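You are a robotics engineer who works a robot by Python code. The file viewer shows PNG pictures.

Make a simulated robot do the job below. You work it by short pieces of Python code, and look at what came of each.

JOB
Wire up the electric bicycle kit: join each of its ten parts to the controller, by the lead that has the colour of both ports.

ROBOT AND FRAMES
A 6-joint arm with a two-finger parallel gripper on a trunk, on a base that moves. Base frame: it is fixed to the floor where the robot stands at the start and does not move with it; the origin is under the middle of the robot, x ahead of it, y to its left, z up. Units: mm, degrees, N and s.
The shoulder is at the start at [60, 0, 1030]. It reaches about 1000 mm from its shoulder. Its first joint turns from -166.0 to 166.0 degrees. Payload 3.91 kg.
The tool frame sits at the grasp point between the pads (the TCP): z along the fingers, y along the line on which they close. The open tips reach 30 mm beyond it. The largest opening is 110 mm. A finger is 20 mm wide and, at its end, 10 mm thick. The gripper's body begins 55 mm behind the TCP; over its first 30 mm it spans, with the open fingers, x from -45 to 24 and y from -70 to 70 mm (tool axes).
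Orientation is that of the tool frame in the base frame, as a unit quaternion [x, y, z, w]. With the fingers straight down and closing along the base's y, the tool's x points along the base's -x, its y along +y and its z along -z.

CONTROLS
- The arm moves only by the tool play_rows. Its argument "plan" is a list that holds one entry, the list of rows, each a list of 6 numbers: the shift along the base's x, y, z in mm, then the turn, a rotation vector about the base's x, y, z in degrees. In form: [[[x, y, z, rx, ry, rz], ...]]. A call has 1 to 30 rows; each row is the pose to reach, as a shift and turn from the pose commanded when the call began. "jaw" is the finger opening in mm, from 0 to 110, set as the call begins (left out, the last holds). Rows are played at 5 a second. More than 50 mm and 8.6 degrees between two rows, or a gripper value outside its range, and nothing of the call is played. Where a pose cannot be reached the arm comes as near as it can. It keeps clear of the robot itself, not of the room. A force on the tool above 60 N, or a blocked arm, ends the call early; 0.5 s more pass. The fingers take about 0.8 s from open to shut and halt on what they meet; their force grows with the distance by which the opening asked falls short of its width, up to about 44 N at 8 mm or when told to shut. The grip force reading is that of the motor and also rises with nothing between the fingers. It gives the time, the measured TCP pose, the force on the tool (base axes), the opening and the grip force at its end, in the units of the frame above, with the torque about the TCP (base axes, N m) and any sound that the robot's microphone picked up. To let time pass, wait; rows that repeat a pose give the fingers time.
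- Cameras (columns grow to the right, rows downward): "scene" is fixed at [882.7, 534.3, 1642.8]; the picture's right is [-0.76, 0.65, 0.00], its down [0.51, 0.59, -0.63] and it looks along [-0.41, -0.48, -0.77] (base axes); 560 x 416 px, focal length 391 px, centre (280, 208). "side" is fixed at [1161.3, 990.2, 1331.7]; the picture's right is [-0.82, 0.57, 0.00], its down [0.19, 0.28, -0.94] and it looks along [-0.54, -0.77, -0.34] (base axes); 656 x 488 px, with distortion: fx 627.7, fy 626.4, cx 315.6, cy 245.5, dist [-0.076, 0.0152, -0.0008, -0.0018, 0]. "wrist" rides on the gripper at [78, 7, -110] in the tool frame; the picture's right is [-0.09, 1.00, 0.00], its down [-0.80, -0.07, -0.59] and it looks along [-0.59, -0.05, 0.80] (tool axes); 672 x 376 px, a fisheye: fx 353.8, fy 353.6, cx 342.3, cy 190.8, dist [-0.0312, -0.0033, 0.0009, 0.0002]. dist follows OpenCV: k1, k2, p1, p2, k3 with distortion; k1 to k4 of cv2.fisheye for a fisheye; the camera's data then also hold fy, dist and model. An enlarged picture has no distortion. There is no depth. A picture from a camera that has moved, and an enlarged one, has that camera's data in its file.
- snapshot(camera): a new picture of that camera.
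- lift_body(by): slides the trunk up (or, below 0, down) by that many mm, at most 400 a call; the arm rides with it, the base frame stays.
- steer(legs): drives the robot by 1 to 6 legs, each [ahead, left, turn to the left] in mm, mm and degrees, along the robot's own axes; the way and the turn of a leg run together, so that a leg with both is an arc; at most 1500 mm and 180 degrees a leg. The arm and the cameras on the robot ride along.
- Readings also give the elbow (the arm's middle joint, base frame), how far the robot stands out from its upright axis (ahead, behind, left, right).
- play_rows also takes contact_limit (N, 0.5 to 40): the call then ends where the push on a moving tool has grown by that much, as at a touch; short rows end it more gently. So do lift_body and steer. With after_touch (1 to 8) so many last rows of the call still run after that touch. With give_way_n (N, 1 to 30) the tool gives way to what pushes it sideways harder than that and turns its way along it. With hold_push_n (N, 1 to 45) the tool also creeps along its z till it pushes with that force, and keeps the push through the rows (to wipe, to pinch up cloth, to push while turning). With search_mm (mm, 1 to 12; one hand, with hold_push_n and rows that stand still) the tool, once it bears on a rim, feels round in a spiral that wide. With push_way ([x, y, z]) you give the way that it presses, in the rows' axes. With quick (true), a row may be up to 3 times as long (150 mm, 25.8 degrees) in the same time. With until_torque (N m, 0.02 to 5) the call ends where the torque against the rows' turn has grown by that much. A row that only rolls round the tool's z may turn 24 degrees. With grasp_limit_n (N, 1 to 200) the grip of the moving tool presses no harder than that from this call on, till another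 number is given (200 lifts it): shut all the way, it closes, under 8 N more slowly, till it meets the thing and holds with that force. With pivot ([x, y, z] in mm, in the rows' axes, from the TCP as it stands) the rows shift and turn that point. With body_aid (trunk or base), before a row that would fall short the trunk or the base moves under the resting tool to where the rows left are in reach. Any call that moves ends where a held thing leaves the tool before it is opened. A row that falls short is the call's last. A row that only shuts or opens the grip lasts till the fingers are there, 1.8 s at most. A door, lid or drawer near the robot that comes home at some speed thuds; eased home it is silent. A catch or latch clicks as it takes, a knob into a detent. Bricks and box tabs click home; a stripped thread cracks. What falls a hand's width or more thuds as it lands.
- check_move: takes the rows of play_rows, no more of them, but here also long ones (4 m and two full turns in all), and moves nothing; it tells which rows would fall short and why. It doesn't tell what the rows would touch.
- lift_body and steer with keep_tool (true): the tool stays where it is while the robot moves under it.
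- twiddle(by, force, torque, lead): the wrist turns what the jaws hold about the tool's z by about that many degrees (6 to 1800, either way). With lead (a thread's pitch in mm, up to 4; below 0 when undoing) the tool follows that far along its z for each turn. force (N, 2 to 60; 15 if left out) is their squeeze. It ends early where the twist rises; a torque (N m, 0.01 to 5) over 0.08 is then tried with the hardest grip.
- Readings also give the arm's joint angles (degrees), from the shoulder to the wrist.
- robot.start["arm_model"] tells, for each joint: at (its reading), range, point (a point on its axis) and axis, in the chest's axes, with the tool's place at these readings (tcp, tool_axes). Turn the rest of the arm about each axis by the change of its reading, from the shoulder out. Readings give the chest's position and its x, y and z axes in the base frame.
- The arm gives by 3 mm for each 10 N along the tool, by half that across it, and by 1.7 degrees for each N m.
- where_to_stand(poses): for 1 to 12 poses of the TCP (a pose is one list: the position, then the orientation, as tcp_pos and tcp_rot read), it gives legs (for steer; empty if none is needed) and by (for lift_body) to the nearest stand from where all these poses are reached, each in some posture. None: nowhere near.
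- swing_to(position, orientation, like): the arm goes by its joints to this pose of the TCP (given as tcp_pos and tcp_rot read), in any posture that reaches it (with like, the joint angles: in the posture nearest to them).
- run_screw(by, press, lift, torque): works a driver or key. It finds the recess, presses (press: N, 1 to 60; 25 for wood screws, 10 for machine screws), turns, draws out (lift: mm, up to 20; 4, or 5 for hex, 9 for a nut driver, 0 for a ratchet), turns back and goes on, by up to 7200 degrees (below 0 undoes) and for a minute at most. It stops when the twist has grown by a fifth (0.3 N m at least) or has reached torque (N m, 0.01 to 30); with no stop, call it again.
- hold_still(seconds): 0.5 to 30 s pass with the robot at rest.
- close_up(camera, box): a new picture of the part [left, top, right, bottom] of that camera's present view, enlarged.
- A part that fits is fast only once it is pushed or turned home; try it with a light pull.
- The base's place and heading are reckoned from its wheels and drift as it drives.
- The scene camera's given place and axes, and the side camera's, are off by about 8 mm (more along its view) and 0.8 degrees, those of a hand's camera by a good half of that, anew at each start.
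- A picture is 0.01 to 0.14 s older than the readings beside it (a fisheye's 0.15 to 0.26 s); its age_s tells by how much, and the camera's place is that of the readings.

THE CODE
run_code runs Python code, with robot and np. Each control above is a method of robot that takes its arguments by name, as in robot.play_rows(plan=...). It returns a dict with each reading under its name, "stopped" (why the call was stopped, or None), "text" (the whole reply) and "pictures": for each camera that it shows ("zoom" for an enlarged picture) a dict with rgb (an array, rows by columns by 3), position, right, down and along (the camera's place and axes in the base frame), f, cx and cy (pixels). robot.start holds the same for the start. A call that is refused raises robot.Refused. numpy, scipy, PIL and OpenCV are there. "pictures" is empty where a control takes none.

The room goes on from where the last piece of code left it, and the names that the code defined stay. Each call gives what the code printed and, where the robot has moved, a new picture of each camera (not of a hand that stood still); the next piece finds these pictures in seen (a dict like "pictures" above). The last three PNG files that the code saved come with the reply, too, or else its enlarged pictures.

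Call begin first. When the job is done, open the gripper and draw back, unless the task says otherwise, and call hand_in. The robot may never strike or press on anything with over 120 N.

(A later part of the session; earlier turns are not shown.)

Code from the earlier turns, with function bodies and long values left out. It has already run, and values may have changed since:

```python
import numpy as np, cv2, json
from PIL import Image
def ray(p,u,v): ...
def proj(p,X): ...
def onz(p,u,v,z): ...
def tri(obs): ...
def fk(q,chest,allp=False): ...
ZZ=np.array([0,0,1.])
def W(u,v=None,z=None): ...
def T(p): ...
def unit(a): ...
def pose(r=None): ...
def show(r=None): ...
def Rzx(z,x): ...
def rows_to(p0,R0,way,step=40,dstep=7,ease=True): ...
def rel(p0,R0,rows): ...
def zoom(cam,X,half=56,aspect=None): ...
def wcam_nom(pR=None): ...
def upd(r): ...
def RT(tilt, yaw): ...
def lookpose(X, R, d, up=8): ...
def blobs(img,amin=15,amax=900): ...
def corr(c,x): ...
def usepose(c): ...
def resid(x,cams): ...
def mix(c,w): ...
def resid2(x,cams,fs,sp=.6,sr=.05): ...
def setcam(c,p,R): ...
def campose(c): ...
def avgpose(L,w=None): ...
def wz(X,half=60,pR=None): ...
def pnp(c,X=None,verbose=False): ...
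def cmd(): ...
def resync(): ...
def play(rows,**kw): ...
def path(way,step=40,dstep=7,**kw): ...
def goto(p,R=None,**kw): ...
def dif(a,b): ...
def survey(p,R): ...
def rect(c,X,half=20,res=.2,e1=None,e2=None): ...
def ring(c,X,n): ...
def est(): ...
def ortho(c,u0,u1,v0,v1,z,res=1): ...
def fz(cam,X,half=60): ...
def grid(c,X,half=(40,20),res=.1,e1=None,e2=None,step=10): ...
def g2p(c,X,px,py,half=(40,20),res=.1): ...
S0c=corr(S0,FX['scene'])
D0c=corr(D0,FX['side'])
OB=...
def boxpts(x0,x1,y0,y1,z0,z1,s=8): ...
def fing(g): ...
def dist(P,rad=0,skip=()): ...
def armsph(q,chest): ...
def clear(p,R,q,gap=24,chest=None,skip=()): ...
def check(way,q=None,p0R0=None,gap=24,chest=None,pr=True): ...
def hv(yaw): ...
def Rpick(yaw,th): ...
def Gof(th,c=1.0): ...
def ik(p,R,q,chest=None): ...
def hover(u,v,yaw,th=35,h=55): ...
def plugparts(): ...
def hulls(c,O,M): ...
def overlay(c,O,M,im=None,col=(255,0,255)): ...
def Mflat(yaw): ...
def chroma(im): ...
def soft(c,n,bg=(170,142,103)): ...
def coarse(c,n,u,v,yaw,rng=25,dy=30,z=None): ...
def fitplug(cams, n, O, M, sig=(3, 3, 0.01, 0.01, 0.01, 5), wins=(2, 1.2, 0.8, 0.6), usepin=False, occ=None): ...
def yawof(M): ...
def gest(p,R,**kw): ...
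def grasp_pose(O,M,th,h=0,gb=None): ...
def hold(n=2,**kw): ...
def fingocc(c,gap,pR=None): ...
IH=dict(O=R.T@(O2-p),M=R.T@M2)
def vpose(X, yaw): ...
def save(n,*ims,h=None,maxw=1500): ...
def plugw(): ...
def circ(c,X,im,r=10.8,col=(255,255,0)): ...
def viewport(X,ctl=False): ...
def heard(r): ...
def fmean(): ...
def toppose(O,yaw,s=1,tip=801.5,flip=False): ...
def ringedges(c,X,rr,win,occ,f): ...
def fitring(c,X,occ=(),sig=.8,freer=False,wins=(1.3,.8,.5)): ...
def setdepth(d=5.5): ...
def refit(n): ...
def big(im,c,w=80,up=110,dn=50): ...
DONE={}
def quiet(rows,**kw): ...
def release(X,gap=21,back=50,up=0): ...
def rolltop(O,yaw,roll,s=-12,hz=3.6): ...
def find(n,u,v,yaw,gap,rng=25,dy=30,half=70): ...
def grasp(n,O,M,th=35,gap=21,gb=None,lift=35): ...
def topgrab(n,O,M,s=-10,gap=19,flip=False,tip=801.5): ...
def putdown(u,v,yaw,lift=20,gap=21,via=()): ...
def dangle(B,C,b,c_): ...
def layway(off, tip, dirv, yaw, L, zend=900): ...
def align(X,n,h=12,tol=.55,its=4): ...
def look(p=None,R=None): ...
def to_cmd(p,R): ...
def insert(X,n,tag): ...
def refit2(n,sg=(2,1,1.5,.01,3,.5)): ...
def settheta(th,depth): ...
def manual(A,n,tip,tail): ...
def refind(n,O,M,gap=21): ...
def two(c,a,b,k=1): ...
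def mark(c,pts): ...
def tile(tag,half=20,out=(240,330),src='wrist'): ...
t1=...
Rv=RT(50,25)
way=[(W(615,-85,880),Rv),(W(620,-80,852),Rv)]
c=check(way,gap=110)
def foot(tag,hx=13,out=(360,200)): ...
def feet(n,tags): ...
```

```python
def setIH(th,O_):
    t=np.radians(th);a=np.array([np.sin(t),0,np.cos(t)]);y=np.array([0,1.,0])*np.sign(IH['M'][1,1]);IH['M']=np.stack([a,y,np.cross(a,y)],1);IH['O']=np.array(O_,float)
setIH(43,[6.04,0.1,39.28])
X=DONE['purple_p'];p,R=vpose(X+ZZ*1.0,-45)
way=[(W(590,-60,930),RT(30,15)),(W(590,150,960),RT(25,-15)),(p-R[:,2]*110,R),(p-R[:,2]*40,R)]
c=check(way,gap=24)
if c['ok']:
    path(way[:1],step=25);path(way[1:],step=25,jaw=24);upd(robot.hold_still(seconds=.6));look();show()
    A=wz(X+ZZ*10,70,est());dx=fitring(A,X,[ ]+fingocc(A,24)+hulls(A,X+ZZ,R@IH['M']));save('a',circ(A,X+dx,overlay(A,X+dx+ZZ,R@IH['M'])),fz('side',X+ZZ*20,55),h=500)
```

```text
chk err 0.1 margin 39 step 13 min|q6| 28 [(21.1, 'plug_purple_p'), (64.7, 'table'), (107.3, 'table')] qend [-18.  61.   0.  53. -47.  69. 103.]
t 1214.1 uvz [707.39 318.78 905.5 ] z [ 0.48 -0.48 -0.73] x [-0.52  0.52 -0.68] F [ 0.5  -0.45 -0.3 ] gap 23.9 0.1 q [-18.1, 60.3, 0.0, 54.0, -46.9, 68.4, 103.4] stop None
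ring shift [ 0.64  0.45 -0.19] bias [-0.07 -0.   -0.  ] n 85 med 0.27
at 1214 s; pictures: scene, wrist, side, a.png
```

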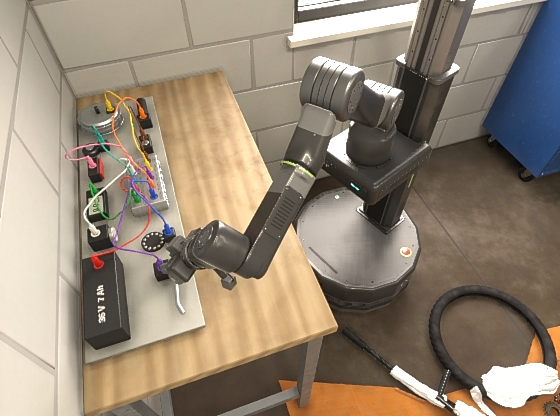

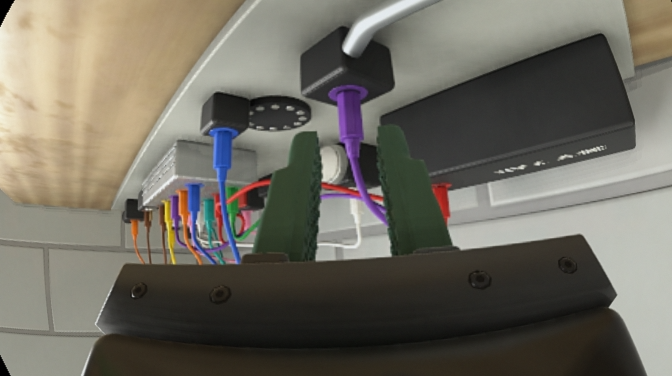

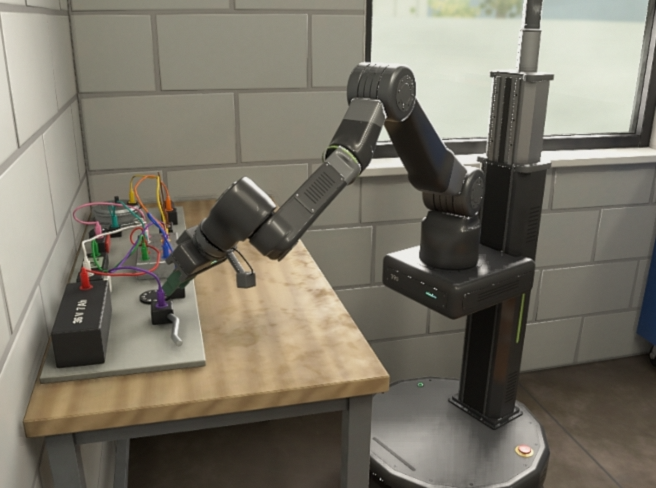

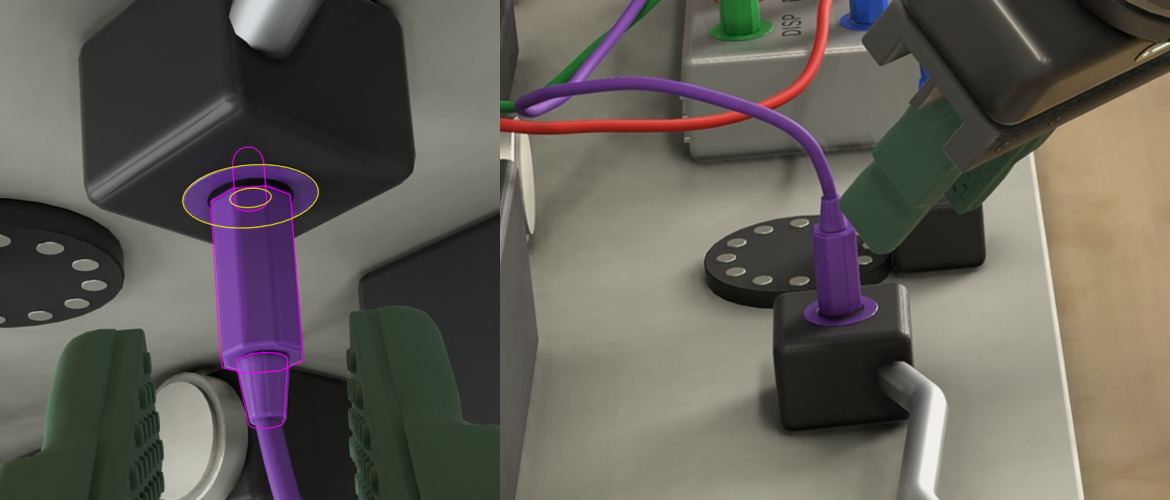

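```python
def footside(X,hx=13,out=(520,500)):
    A=fz('side',X+ZZ*10,47);d=unit((X-A['position'])*[1,1,0]);e1=np.cross(d,ZZ)
    gx,gy=np.meshgrid(np.linspace(-20,20,out[0]),np.linspace(33,-5.5,out[1]))
    P=X+gx[...,None]*e1+gy[...,None]*ZZ;uv=proj(A,P.reshape(-1,3)).reshape(out[1],out[0],2).astype(np.float32)
    return cv2.remap(A['rgb'],uv[...,0],uv[...,1],cv2.INTER_CUBIC)
before=footside(X);Abefore=A
def repress(X,n,yw,Fmax=18,gap=22,back=40,dx=np.zeros(3)):
    p,R=vpose(X+dx*[1,1,0]+ZZ*1.5,yw)
    r=path([to_cmd(p-R[:,2]*18,R)],step=10,contact_limit=4,jaw=gap)
    if r['stopped']: show();return False
    upd(robot.hold_still(seconds=.5));look();gest(p-R[:,2]*15,R)
    p0,R0=cmd();r=path([(p0+R0[:,2]*15,R0)],step=6,contact_limit=4)
    if r['stopped']: show();return False
    r=hold(5,jaw=0);F=fmean();print('grip',r['finger_gap'],T(r['force']))
    if not 10<r['finger_gap']<12.2: hold(4,jaw=gap);return False
    for k in range(9):
        p0,R0=cmd();r=quiet([(p0-ZZ*1.0,R0)]*2);F=fmean();print(F.round(1),heard(r),end=' | ')
        if F[2]>Fmax-2 or np.hypot(*F[:2])>12: break
    print();p0,R0=cmd();quiet([(p0+ZZ*((F[2]-4)*.3),R0)]);print(fmean())
    r=hold(4,jaw=gap);p0,R0=cmd();r=path([(p0-R0[:,2]*back,R0)],step=8,contact_limit=4);print(heard(r));upd(robot.hold_still(seconds=.5));look();show();return True
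ok=repress(X,'purple',-45,dx=dx,gap=24)
A=wz(X+ZZ*10,70,est());save('a',before,footside(X),h=500);save('b',Abefore,A,h=600)
```

```text
grip 11.0 [ 0.29 -0.75  0.3 ]
[2.  0.1 2.4] [] | [-1.4 -0.3  4.3] [] | [ 0.8 -0.4  6.5] [] | [-1.3 -1.4  7.9] [] | [-2.3 -1.4  9.8] [] | [-1.9 -2.9 10.6] [] | [-1.9 -1.6 11.8] [] | [-2.4 -0.9 13.4] [] | [-1.7 -2.6 15.3] [] | 
[-2.94 -0.71 10.2 ]
OFF by [0.23 0.14 5.15]
[]
t 1234.3 uvz [708.71 318.44 900.1 ] z [ 0.48 -0.49 -0.73] x [-0.51  0.52 -0.68] F [-0.61  0.19 -0.7 ] gap 24.0 0.1 q [-18.1, 60.9, 0.0, 53.6, -47.0, 68.6, 103.9] stop None
at 1234 s; pictures: scene, wrist, side, a.png, b.png
```

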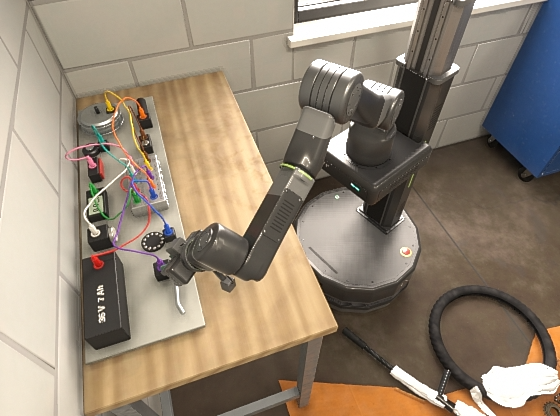

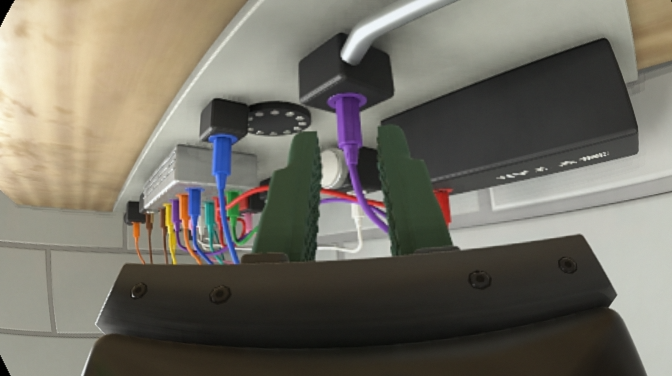

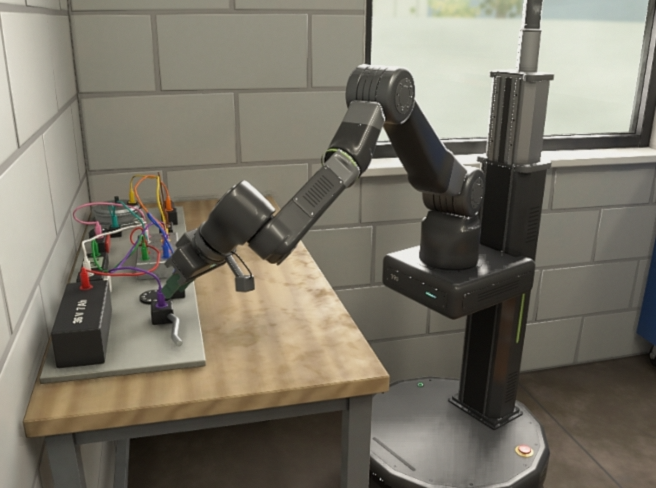

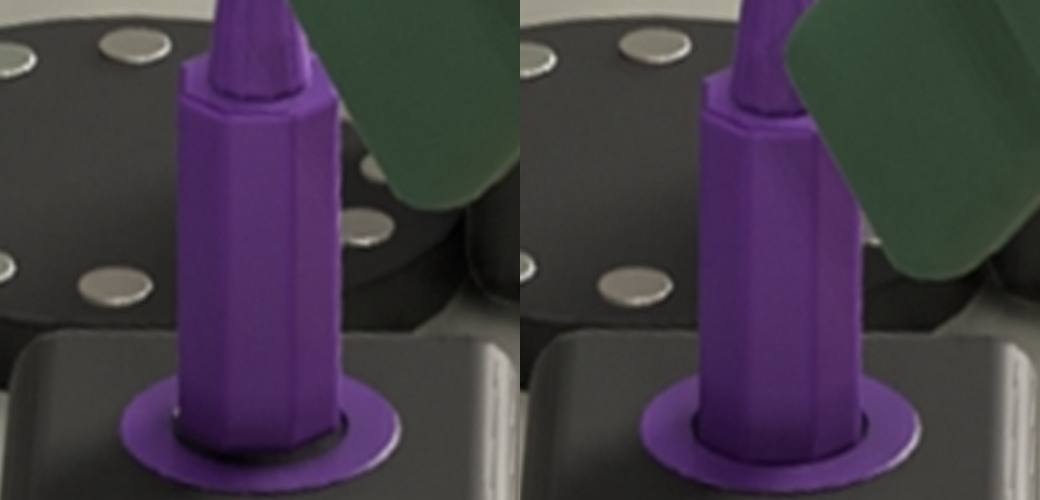

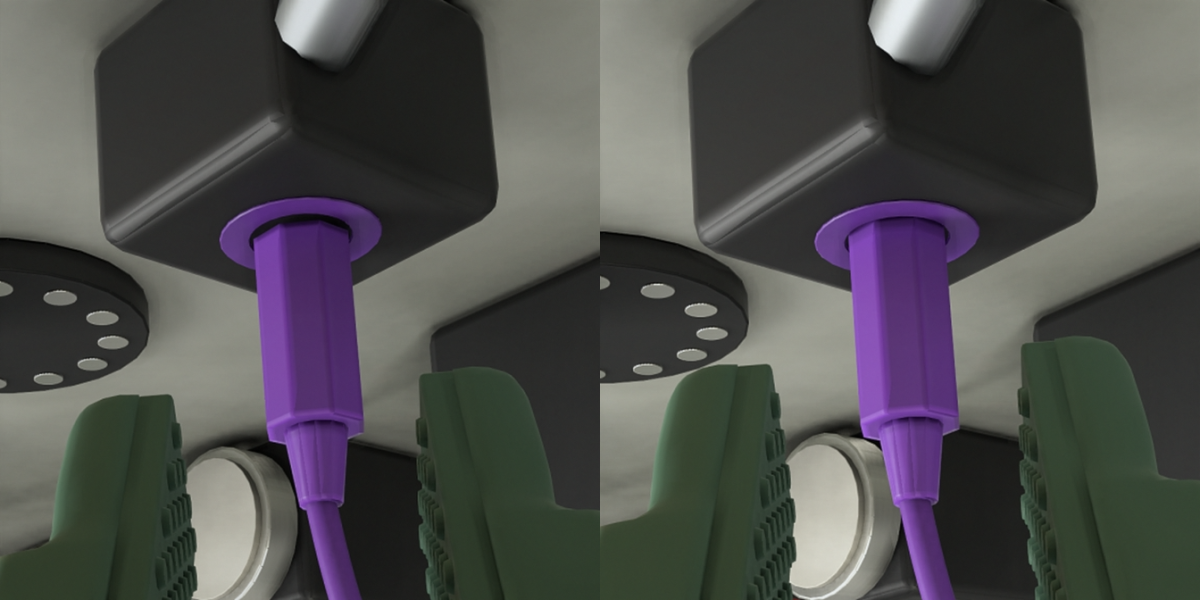

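```python
p0,R0=cmd()
Rv=RT(50,-35)
way=[(p0-R0[:,2]*40+ZZ*10,R0),(W(630,290,900),Rv),(W(630,280,880),Rv)]
c=check(way,gap=100)
def foot(tag,hx=13,out=(360,200)):
    X=DONE[tag];A=wz(X+ZZ*3,56,est())
    if A is None: return np.zeros((out[1],out[0],3),np.uint8)
    d=unit((X-A['position'])*[1,1,0]);e1=np.cross(d,ZZ);hy=hx*out[1]/out[0]
    gx,gy=np.meshgrid(np.linspace(-hx,hx,out[0]),np.linspace(hy+2,-hy+2,out[1]))
    P=X+gx[...,None]*e1+gy[...,None]*ZZ;uv=proj(A,P.reshape(-1,3)).reshape(out[1],out[0],2).astype(np.float32)
    im=cv2.remap(A['rgb'],uv[...,0],uv[...,1],cv2.INTER_CUBIC);el=np.degrees(np.arcsin(unit(A['position']-X)[2]))
    for cc,w_ in (((255,255,255),3),((0,0,0),1)): cv2.putText(im,'%s %.1fdeg'%(tag,el),(3,14),cv2.FONT_HERSHEY_SIMPLEX,.5,cc,w_)
    return im
path(way[:1],step=15,contact_limit=4)
c=check(way[1:],gap=100)
if c['ok']:
    path(way[1:2],step=20);path(way[2:],step=20,jaw=100);upd(robot.hold_still(seconds=.6));look();show()
    feet('a',['red_p','white_p','green_p','green_c','purple_p','blue_p','blue_c','red_c'])
    save('b',*[tile(t) for t in ['red_p','white_p','green_p','green_c','purple_p','blue_p']])
```

```text
chk err 0.0 margin 42 step 7 min|q6| 54 [(40.2, 'lev'), (71.1, 'table'), (113.6, 'table')] qend [-20.  51.   0.  84. -67.  54. 122.]
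chk err 0.0 margin 42 step 7 min|q6| 54 [(40.2, 'lev'), (71.1, 'table'), (113.6, 'table')] qend [-20.  51.   0.  84. -67.  54. 122.]
t 1239.5 uvz [629.13 279.42 880.5 ] z [ 0.63 -0.44 -0.64] x [-0.53  0.37 -0.77] F [-0.31  0.52  0.8 ] gap 100.0 0.1 q [-19.5, 50.7, 0.0, 84.4, -66.8, 53.9, 122.0] stop None
at 1239 s; pictures: scene, wrist, side, a.png, b.png
```

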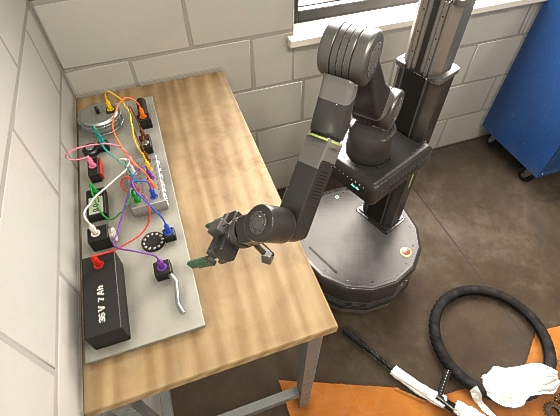

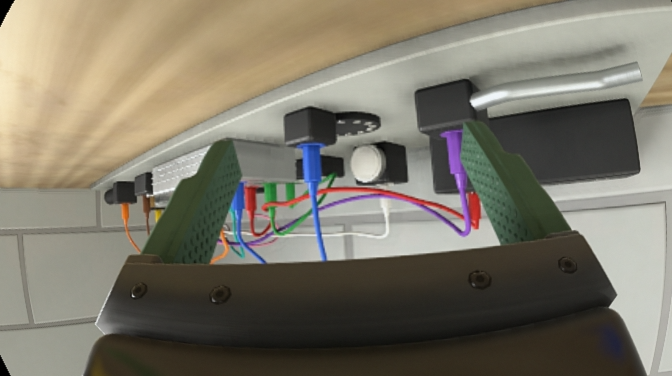

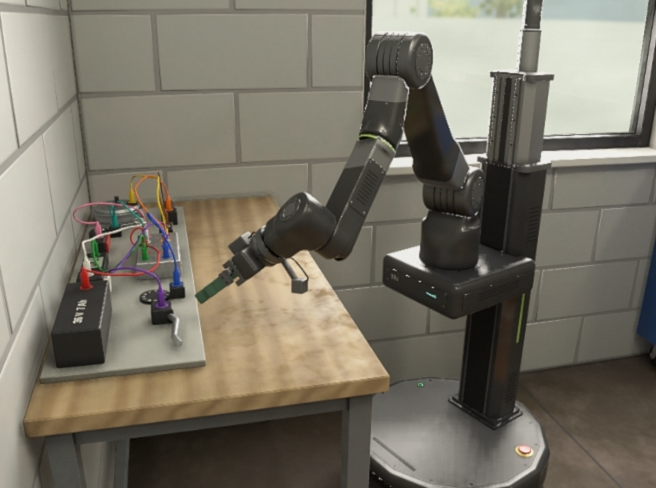

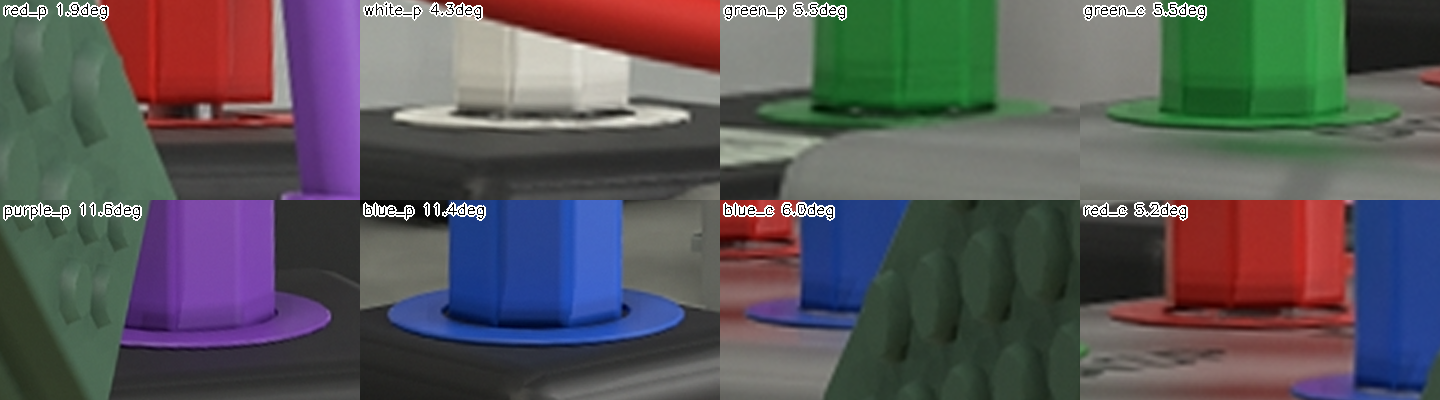

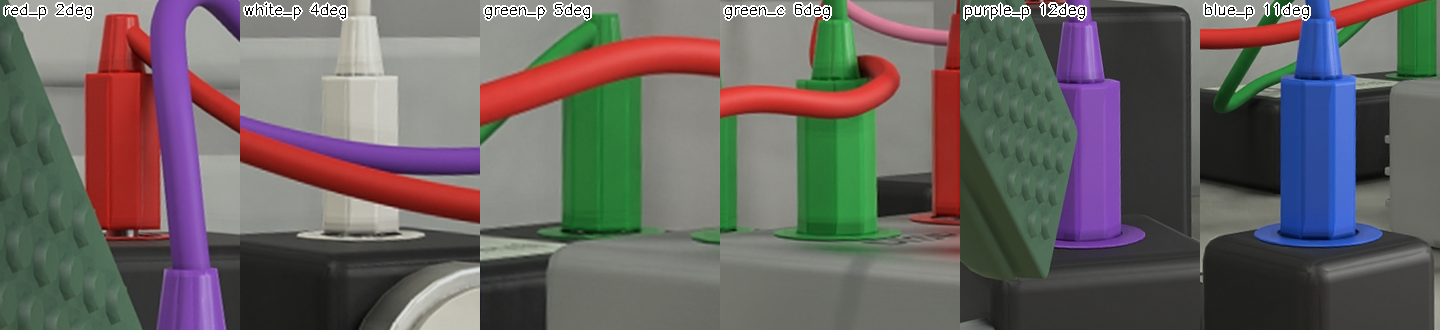

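```python
OB['purparch']=(738,830,160,290,0,912)
setIH(35,[3.9,0.1,40.0])
X=DONE['red_p'];p0,R0=cmd()
def pre(X,yw,back=42):
    p,R=vpose(X+ZZ*1.0,yw);return p-R[:,2]*back,R
for yw in (-40,-25,-10):
    p,R=pre(X,yw);way=[(W(640,290,980),RT(35,-30)),(p-R[:,2]*70,R),(p,R)]
    print(yw,end=' ');c=check(way+[vpose(X+ZZ,yw)],gap=24)
yw=-25;p,R=pre(X,yw);way=[(W(640,290,980),RT(35,-30)),(p-R[:,2]*70,R),(p,R)]
c=check(way,gap=24)
def sight(X,gap):
    upd(robot.hold_still(seconds=.6));look();show();p,R=est();M_=vpose(X,0)[1]@IH['M']
    A=wz(X+ZZ*10,70,est());dx=fitring(A,X,fingocc(A,gap)+hulls(A,X+ZZ,M_))
    save('a',circ(A,X+dx,overlay(A,X+dx+ZZ,M_)),fz('side',X+ZZ*30,70),fz('scene',X+ZZ*30,70),h=460);return dx
if c['ok']:
    path(way[:1],step=25,jaw=24);path(way[1:],step=25);dx=sight(X,24)
```

```text
-40 chk err 0.0 margin 1 step 14 min|q6| 54 [(0.4, 'purparch'), (31.9, 'purparch'), (61.3, 'purparch')] qend [ -7.  81.   0.   3. -33.  82.  69.]
-25 chk err 0.0 margin 23 step 6 min|q6| 54 [(2.5, 'purparch'), (28.9, 'bluarch'), (59.0, 'purparch')] qend [ -6.  71.   0.  25. -30.  64.  61.]
-10 chk err 0.0 margin 32 step 6 min|q6| 53 [(4.4, 'plug_red_p'), (9.1, 'bluarch'), (44.7, 'bluarch')] qend [ -4.  67.   0.  34. -25.  53.  46.]
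chk err 0.0 margin 27 step 6 min|q6| 54 [(5.9, 'purparch'), (35.6, 'bluarch'), (90.1, 'bluarch')] qend [ -7.  67.   0.  29. -31.  65.  62.]
t 1243.9 uvz [834.06 270.42 946.3 ] z [ 0.52 -0.25 -0.82] x [-0.74  0.35 -0.57] F [0.69 0.7  0.3 ] gap 24.1 0.0 q [-7.2, 66.5, 0.0, 29.1, -30.7, 65.2, 62.0] stop None
ring shift [ 0.42 -1.08  1.21] bias [-0.22 -0.    0.  ] n 56 med 0.14
at 1244 s; pictures: scene, wrist, side, a.png
```

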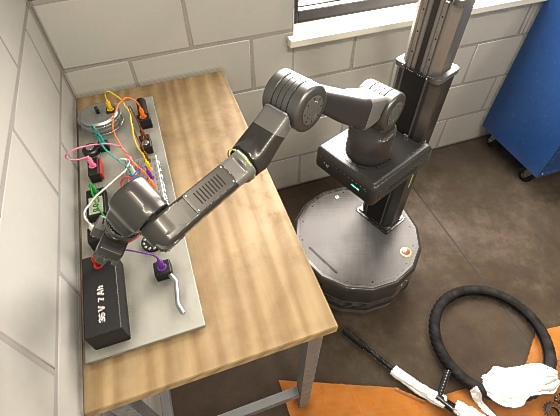

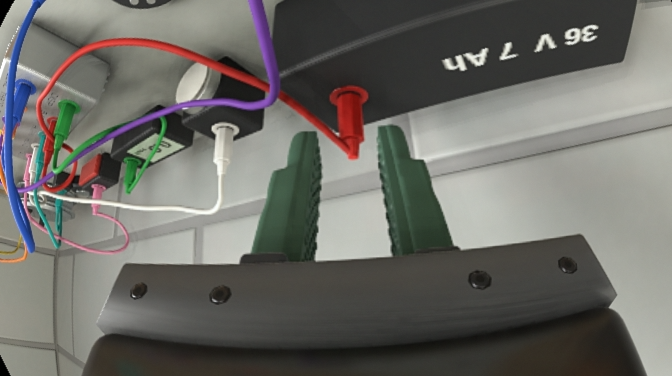

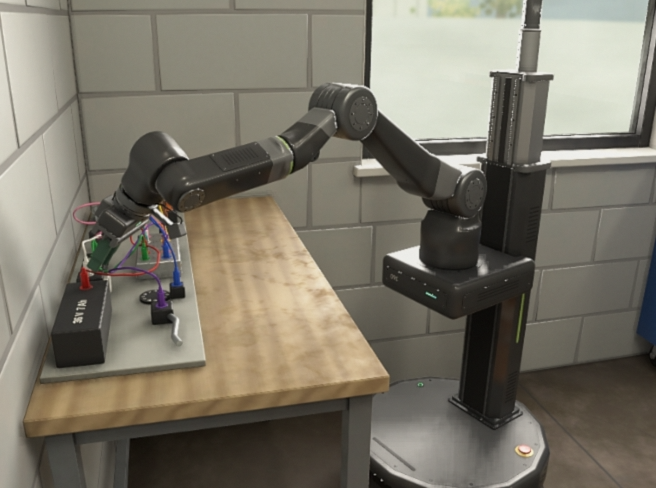

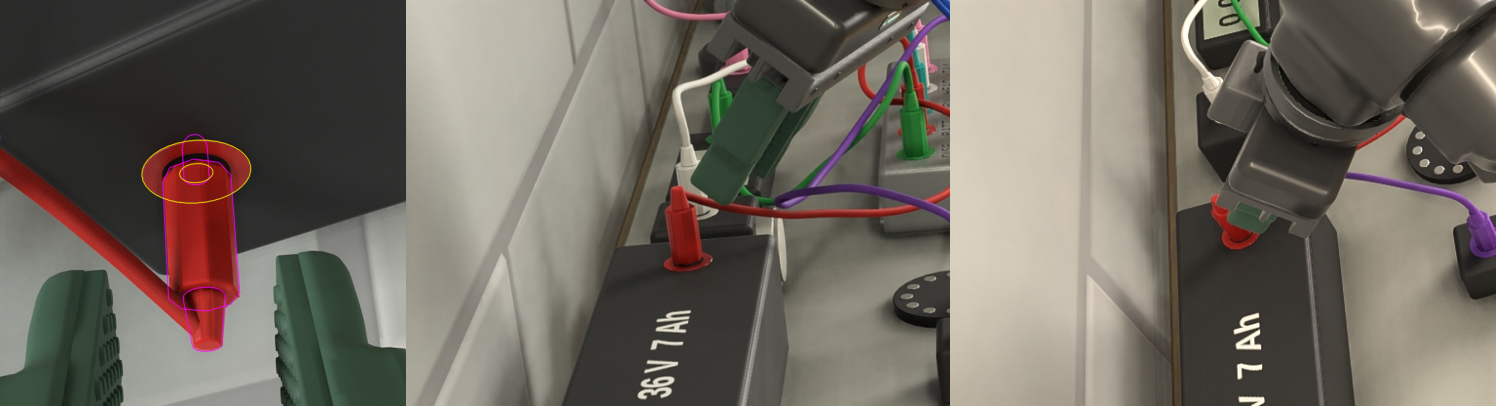

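```python
p0,R0=cmd()
B=fz('side',W(790,130,900),75);C=fz('scene',W(790,130,900),70)
for yw in (15,25,35,45):
    p,R=pre(X,yw);way=[(p0-R0[:,2]*40+ZZ*10,R0),(p-R[:,2]*40+ZZ*10,R),(p,R)]
    print(yw,end=' ');c=check(way+[vpose(X+ZZ,yw)],gap=24)
A=seen['wrist'];A=setcam(dict(A),*est());A1=A
S=D0c if 'side' in str(D0c.get('name','side')) else S0c
save('a',B,C,h=488)
```

```text
15 chk err 0.0 margin 27 step 7 min|q6| 45 [(3.9, 'plug_red_p'), (11.6, 'bluarch'), (13.0, 'bluarch')] qend [-0. 63.  0. 37. -5. 45.  9.]
25 chk err 0.0 margin 27 step 7 min|q6| 47 [(2.6, 'purparch'), (-14.4, 'bluarch'), (5.6, 'bluarch')] qend [ 2. 63.  0. 35.  4. 47. -8.]
35 chk err 0.0 margin 27 step 7 min|q6| 48 [(0.8, 'purparch'), (-32.0, 'bluarch'), (4.1, 'bluarch')] qend [  4.  64.   0.  32.  13.  51. -23.]
45 chk err 0.0 margin 25 step 6 min|q6| 49 [(0.4, 'purparch'), (-31.1, 'bluarch'), (9.0, 'bluarch')] qend [  6.  66.   0.  27.  20.  57. -36.]
at 1244 s; pictures: a.png
```

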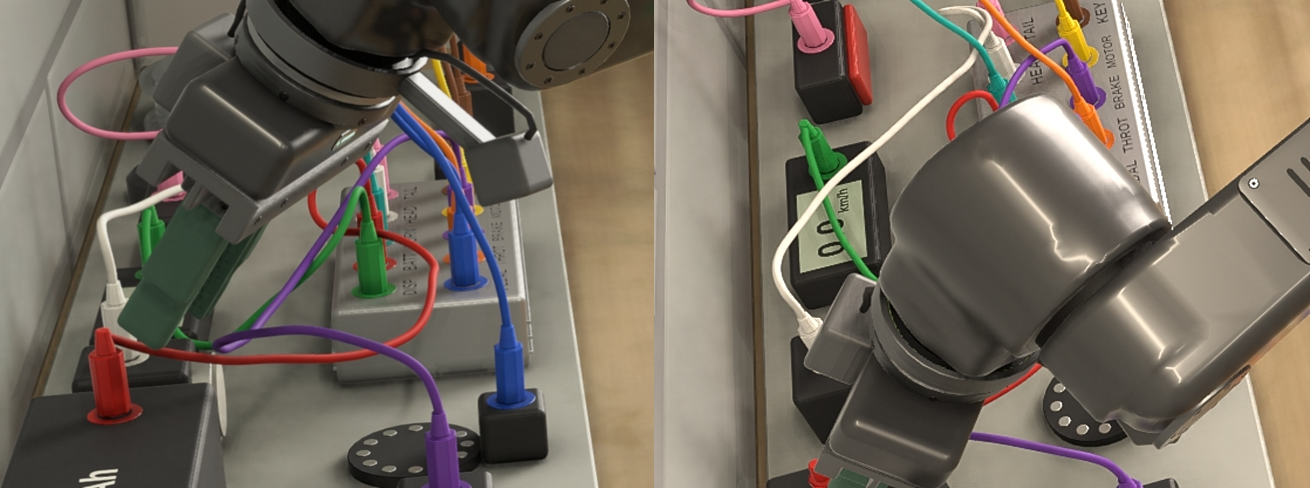

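```python
def setIH2(th,hg=17):
    t=np.radians(th);setIH(th,np.array([0,.1,22.])+hg*np.array([np.sin(t),0,np.cos(t)]))
for th in (18,24):
  setIH2(th)
  for yw in (30,40):
    p,R=pre(X,yw);way=[(p0-R0[:,2]*40+ZZ*10,R0),(p-R[:,2]*40+ZZ*10,R),(p,R)]
    print(th,yw,end=' ');c=check(way+[vpose(X+ZZ,yw)],gap=24)
setIH2(22);yw=35;p,R=pre(X,yw);way=[(p0-R0[:,2]*40+ZZ*10,R0),(p-R[:,2]*40+ZZ*10,R),(p,R)]
c=check(way+[vpose(X+ZZ,yw)],gap=24)
if c['ok']:
    path(way,step=20,dstep=6);dx=sight(X,24)
```

```text
18 30 chk err 45.9 margin 0 step 5 min|q6| 65 [(3.0, 'plug_red_p'), (10.8, 'bluarch'), (27.5, 'bluarch')] qend [  2.  79.   0.   2.   3.  86. -10.]
18 40 chk err 77.5 margin 0 step 5 min|q6| 65 [(2.7, 'plug_red_p'), (10.8, 'bluarch'), (17.3, 'bluarch')] qend [  3.  80.   0.   2.   6.  89. -21.]
24 30 chk err 0.0 margin 12 step 5 min|q6| 62 [(3.0, 'plug_red_p'), (-4.0, 'bluarch'), (35.1, 'bluarch')] qend [  2.  72.   0.  14.   5.  71. -12.]
24 40 chk err 0.0 margin 8 step 5 min|q6| 61 [(2.7, 'plug_red_p'), (-4.0, 'bluarch'), (35.9, 'bluarch')] qend [  3.  73.   0.  10.   9.  74. -23.]
chk err 0.0 margin 6 step 5 min|q6| 63 [(2.8, 'plug_red_p'), (1.0, 'bluarch'), (40.0, 'bluarch')] qend [  3.  74.   0.   8.   6.  77. -17.]
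at 1244 s; pictures: none, as the robot has not moved
```

```python
OB['bluarch']=(725,775,40,135,0,975);OB['bluarch2']=(708,742,135,190,0,950)
setIH2(28);yw=28;p,R=pre(X,yw);way=[(p0-R0[:,2]*40+ZZ*10,R0),(p-R[:,2]*40+ZZ*10,R),(p,R)]
c=check(way+[vpose(X+ZZ,yw)],gap=24)
if c['ok']:
    path(way,step=20,dstep=6);dx=sight(X,24)
```

```text
chk err 0.0 margin 20 step 6 min|q6| 58 [(3.1, 'plug_red_p'), (10.6, 'bluarch2'), (61.9, 'bluarch')] qend [  2.  68.   0.  22.   5.  62. -10.]
t 1248.4 uvz [846.66 238.19 950.7 ] z [ 0.41  0.23 -0.88] x [-0.78 -0.42 -0.47] F [0.49 0.4  0.  ] gap 24.1 0.0 q [2.5, 63.1, 0.0, 26.9, 5.1, 62.4, -10.6] stop None
ring shift [ 1.29 -1.26  0.02] bias [ 0.01 -0.   -0.  ] n 81 med 0.25
at 1248 s; pictures: scene, wrist, side, a.png
```

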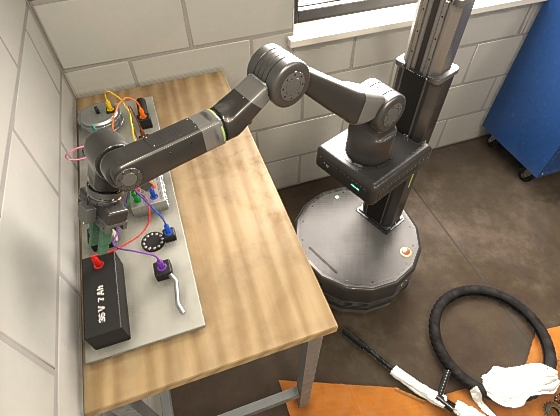

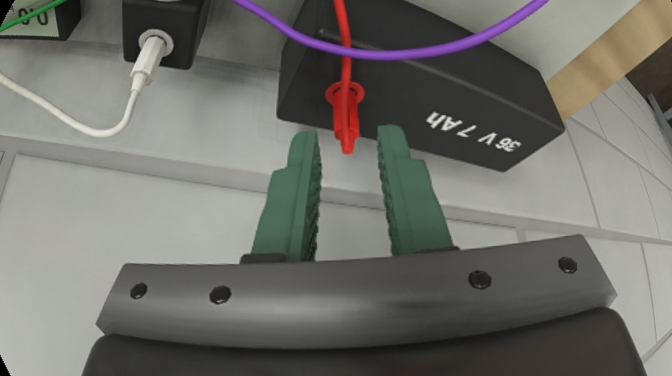

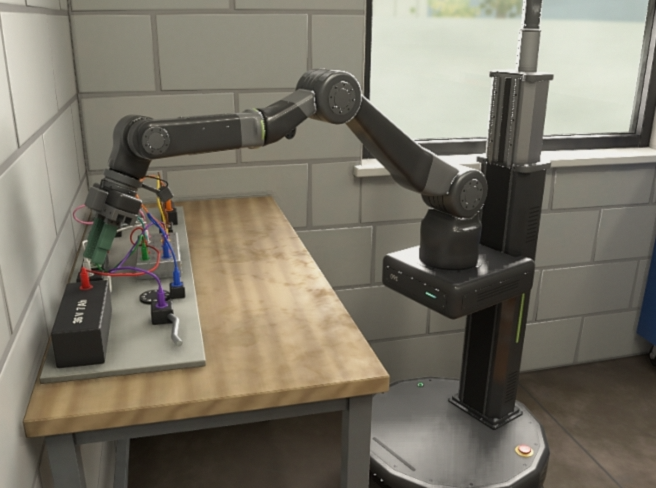

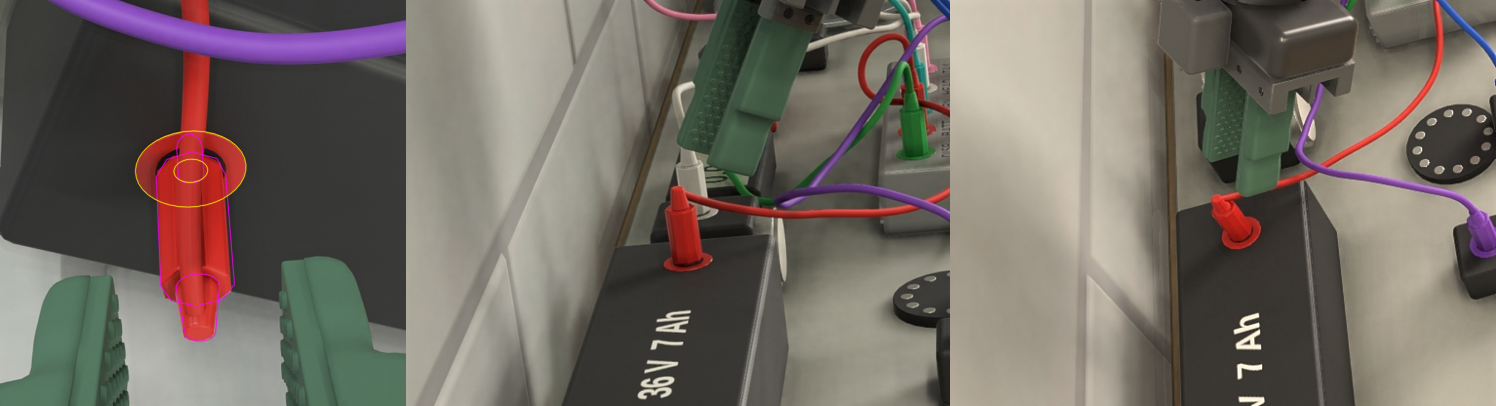

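```python
def repress(X,n,yw,Fmax=17,gap=22,back=40,dx=np.zeros(3),lim=4):
    p,R=vpose(X+dx*[1,1,0]+ZZ*1.5,yw)
    r=path([to_cmd(p-R[:,2]*18,R)],step=10,contact_limit=lim,jaw=gap)
    if r['stopped']: show();return False
    upd(robot.hold_still(seconds=.5));look();gest(p-R[:,2]*15,R)
    p0,R0=cmd();r=path([(p0+R0[:,2]*15,R0)],step=6,contact_limit=lim)
    if r['stopped']: show();return False
    r=hold(5,jaw=0);F=fmean();print('grip',r['finger_gap'],F.round(1))
    if not 10<r['finger_gap']<12.4 or np.hypot(*F[:2])>12: hold(4,jaw=gap);return False
    pg,Rg=cmd();tot=0
    for k in range(10):
        p0,R0=cmd();r=quiet([(p0-ZZ*1.2,R0)]*2);tot+=1.2;F=fmean();print(F.round(1),heard(r),end=' | ')
        if F[2]>Fmax-2 or np.hypot(*F[:2])>12: break
    print()
    for k in range(5):
        p0,R0=cmd();quiet([(p0+ZZ*max(.5,(F[2]-4)*.3),R0)]);F=fmean()
        if F[2]<5.5: break
    print('unloaded',F.round(1))
    r=hold(4,jaw=gap);p0,R0=cmd();r=path([(p0-R0[:,2]*back,R0)],step=8,contact_limit=lim);print(heard(r));upd(robot.hold_still(seconds=.5));look();show();return True
Abefore=wz(X+ZZ*10,70,est());before=footside(X)
ok=repress(X,'red',yw,dx=dx,gap=24);print(ok)
A=wz(X+ZZ*10,70,est());save('a',before,footside(X),Abefore,A,h=380)
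```

```text
grip 11.2 [-0.6  3.3 -0.5]
[0.7 2.9 1.4] [] | [-2.1  2.6  3.9] [] | [-2.3  3.2  4.8] [] | [-4.4  3.2  7.1] [] | [-0.3  3.6  8.7] [] | [-1.   1.3  8.6] [] | [-4.1  1.6 10.8] [] | [-2.9  3.1 12.4] [] | [-3.5  1.9 13.8] [] | [-3.9  2.3 15.2] [] | 
unloaded [-3.1  1.9  3.9]
[]
t 1271.8 uvz [849.92 236.99 946.  ] z [ 0.42  0.21 -0.88] x [-0.78 -0.41 -0.47] F [-0.45 -0.5  -0.8 ] gap 23.8 0.0 q [2.4, 63.7, 0.0, 26.6, 4.5, 62.0, -10.1] stop None
True
at 1272 s; pictures: scene, wrist, side, a.png
```

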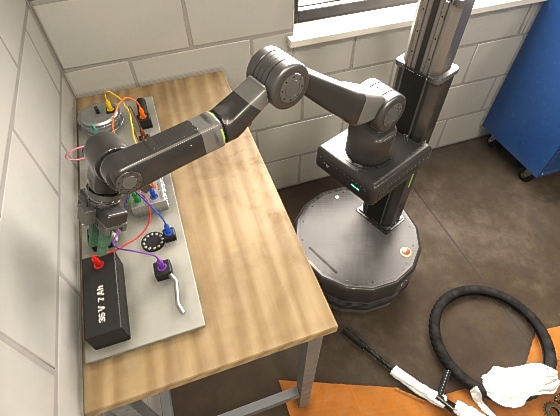

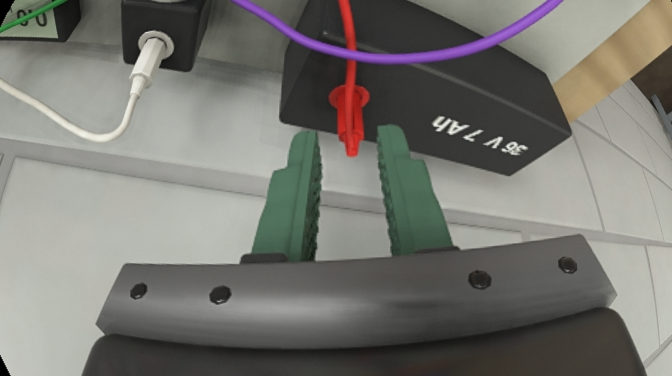

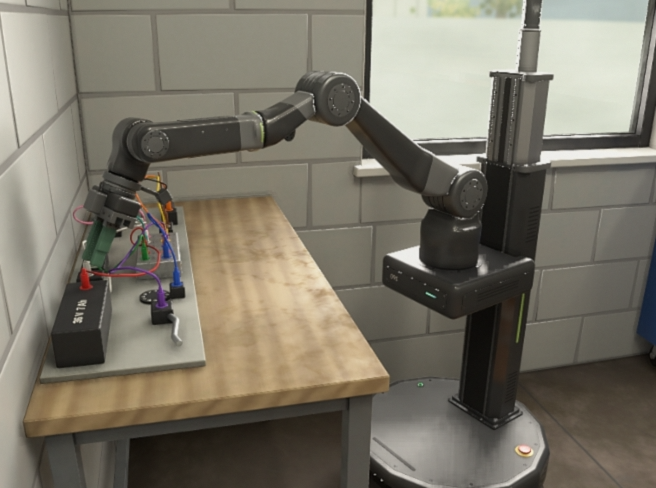

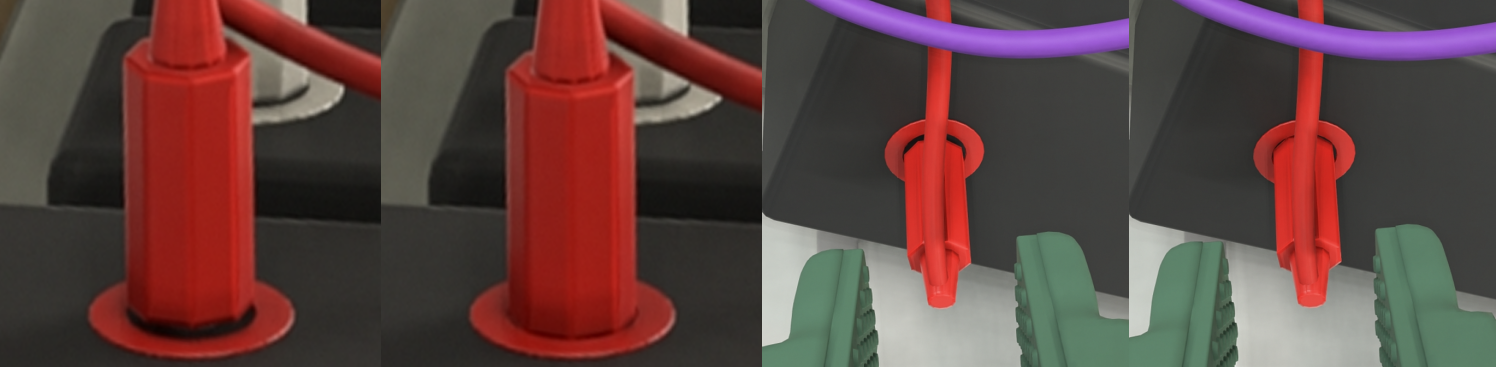

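```python
X=DONE['white_p'];p0,R0=cmd()
OB['purparch']=(738,830,190,290,0,912);OB['purparch2']=(790,835,60,190,0,900)
for th,yw in ((28,-25),(28,-10),(33,-20)):
    setIH2(th);p,R=pre(X,yw);way=[(p0-R0[:,2]*40+ZZ*10,R0),(p-R[:,2]*45+ZZ*15,R),(p,R)]
    print(th,yw,end=' ');c=check(way+[vpose(X+ZZ,yw)],gap=24)
setIH2(33);yw=-20;p,R=pre(X,yw,50);way=[(p0-R0[:,2]*40+ZZ*10,R0),(p-R[:,2]*45+ZZ*15,R),(p,R)]
c=check(way,gap=24)
if c['ok']:
    path(way,step=20,dstep=6);dx=sight(X,24)
```

```text
28 -25 chk err 0.0 margin 23 step 4 min|q6| 62 [(3.3, 'plug_white_p'), (5.4, 'bluarch'), (22.0, 'bluarch')] qend [  4.  71.   0.  25. -21.  64.  48.]
28 -10 chk err 0.0 margin 25 step 4 min|q6| 57 [(4.4, 'plug_white_p'), (-8.3, 'bluarch2'), (10.1, 'bluarch')] qend [  5.  68.   0.  30. -14.  57.  31.]
33 -20 chk err 0.0 margin 25 step 5 min|q6| 54 [(3.6, 'plug_white_p'), (-1.3, 'bluarch'), (9.7, 'bluarch')] qend [  4.  67.   0.  35. -25.  54.  48.]
chk err 0.0 margin 25 step 5 min|q6| 55 [(12.4, 'purparch2'), (0.2, 'bluarch'), (35.8, 'bluarch')] qend [  2.  61.   0.  40. -25.  55.  49.]
at 1272 s; pictures: none, as the robot has not moved
```

```python
setIH2(28);yw=-28;p,R=pre(X,yw,50);way=[(p0-R0[:,2]*40+ZZ*10,R0),(p-R[:,2]*45+ZZ*15,R),(p,R)]
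c=check(way+[vpose(X+ZZ,yw)],gap=24)
if c['ok']:
    path(way,step=20,dstep=6);dx=sight(X,24)
```

```text
chk err 0.0 margin 22 step 5 min|q6| 62 [(3.1, 'plug_white_p'), (4.1, 'bluarch'), (25.0, 'bluarch')] qend [  3.  71.   0.  24. -22.  66.  51.]
t 1276.1 uvz [852.19 158.39 938.1 ] z [ 0.41 -0.22 -0.88] x [-0.78  0.41 -0.47] F [ 0.25 -0.65 -0.4 ] gap 23.8 0.0 q [2.1, 65.7, 0.0, 28.3, -21.9, 67.4, 52.2] stop None
ring shift [ 0.56 -1.44 -0.47] bias [ 0.42 -0.   -0.  ] n 78 med 0.43
at 1276 s; pictures: scene, wrist, side, a.png
```

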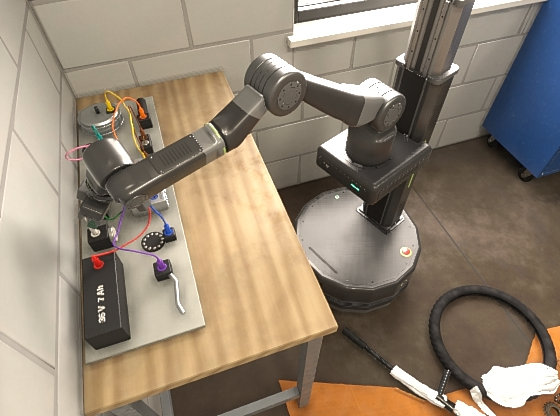

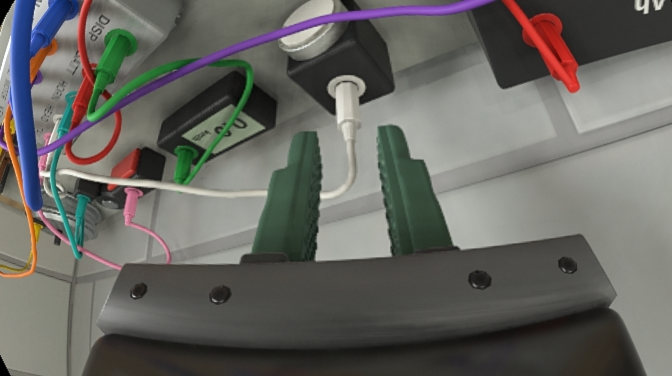

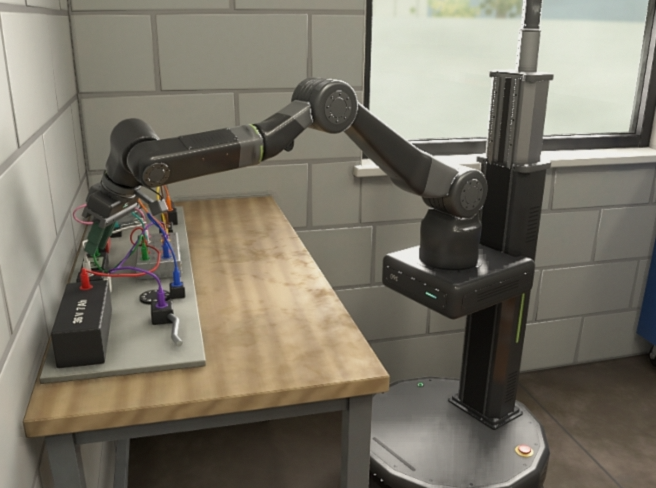

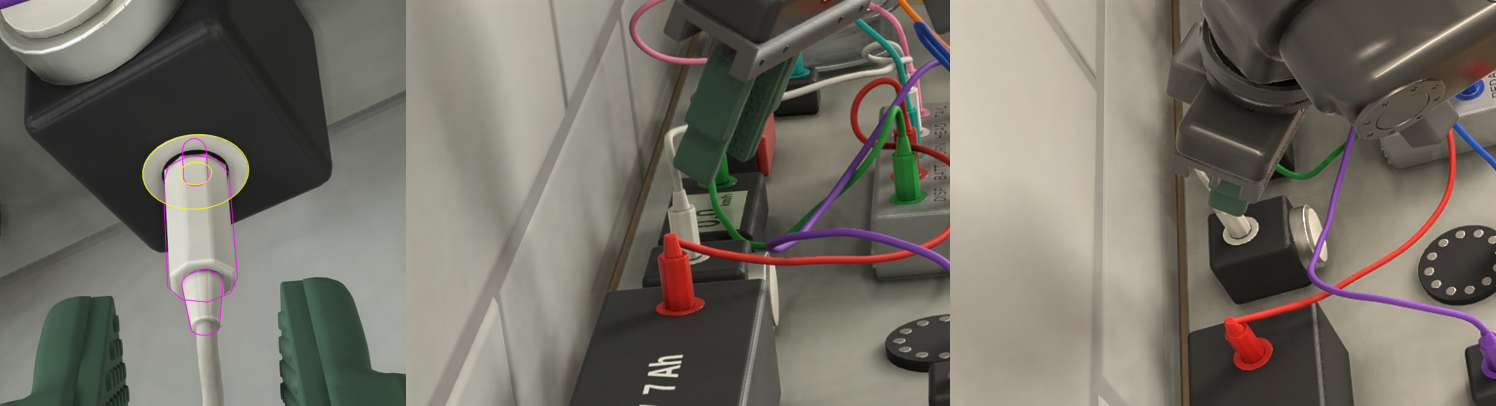

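```python
Abefore=wz(X+ZZ*10,70,est());before=footside(X)
ok=repress(X,'white',yw,dx=dx,gap=24,back=52);print(ok)
A=wz(X+ZZ*10,70,est());save('a',before,footside(X),Abefore,A,h=380)
```

```text
grip 11.1 [1.5 3.5 0.3]
[1.  1.8 2.8] [] | [1.2 1.4 6.5] [] | [1.  1.8 7.4] [] | [0.4 1.4 8.9] [] | [1.  0.9 9. ] [] | [-0.7  1.2 10.7] [] | [ 0.4  0.7 14.1] [] | [ 0.7  1.3 15.7] [] | 
unloaded [1.4 2.6 3.8]
[]
t 1298.7 uvz [854.36 157.52 937.6 ] z [ 0.41 -0.22 -0.88] x [-0.78  0.42 -0.47] F [ 0.29  0.65 -0.4 ] gap 24.3 0.0 q [2.3, 66.1, 0.0, 27.7, -21.7, 67.6, 51.9] stop None
True
at 1299 s; pictures: scene, wrist, side, a.png
```

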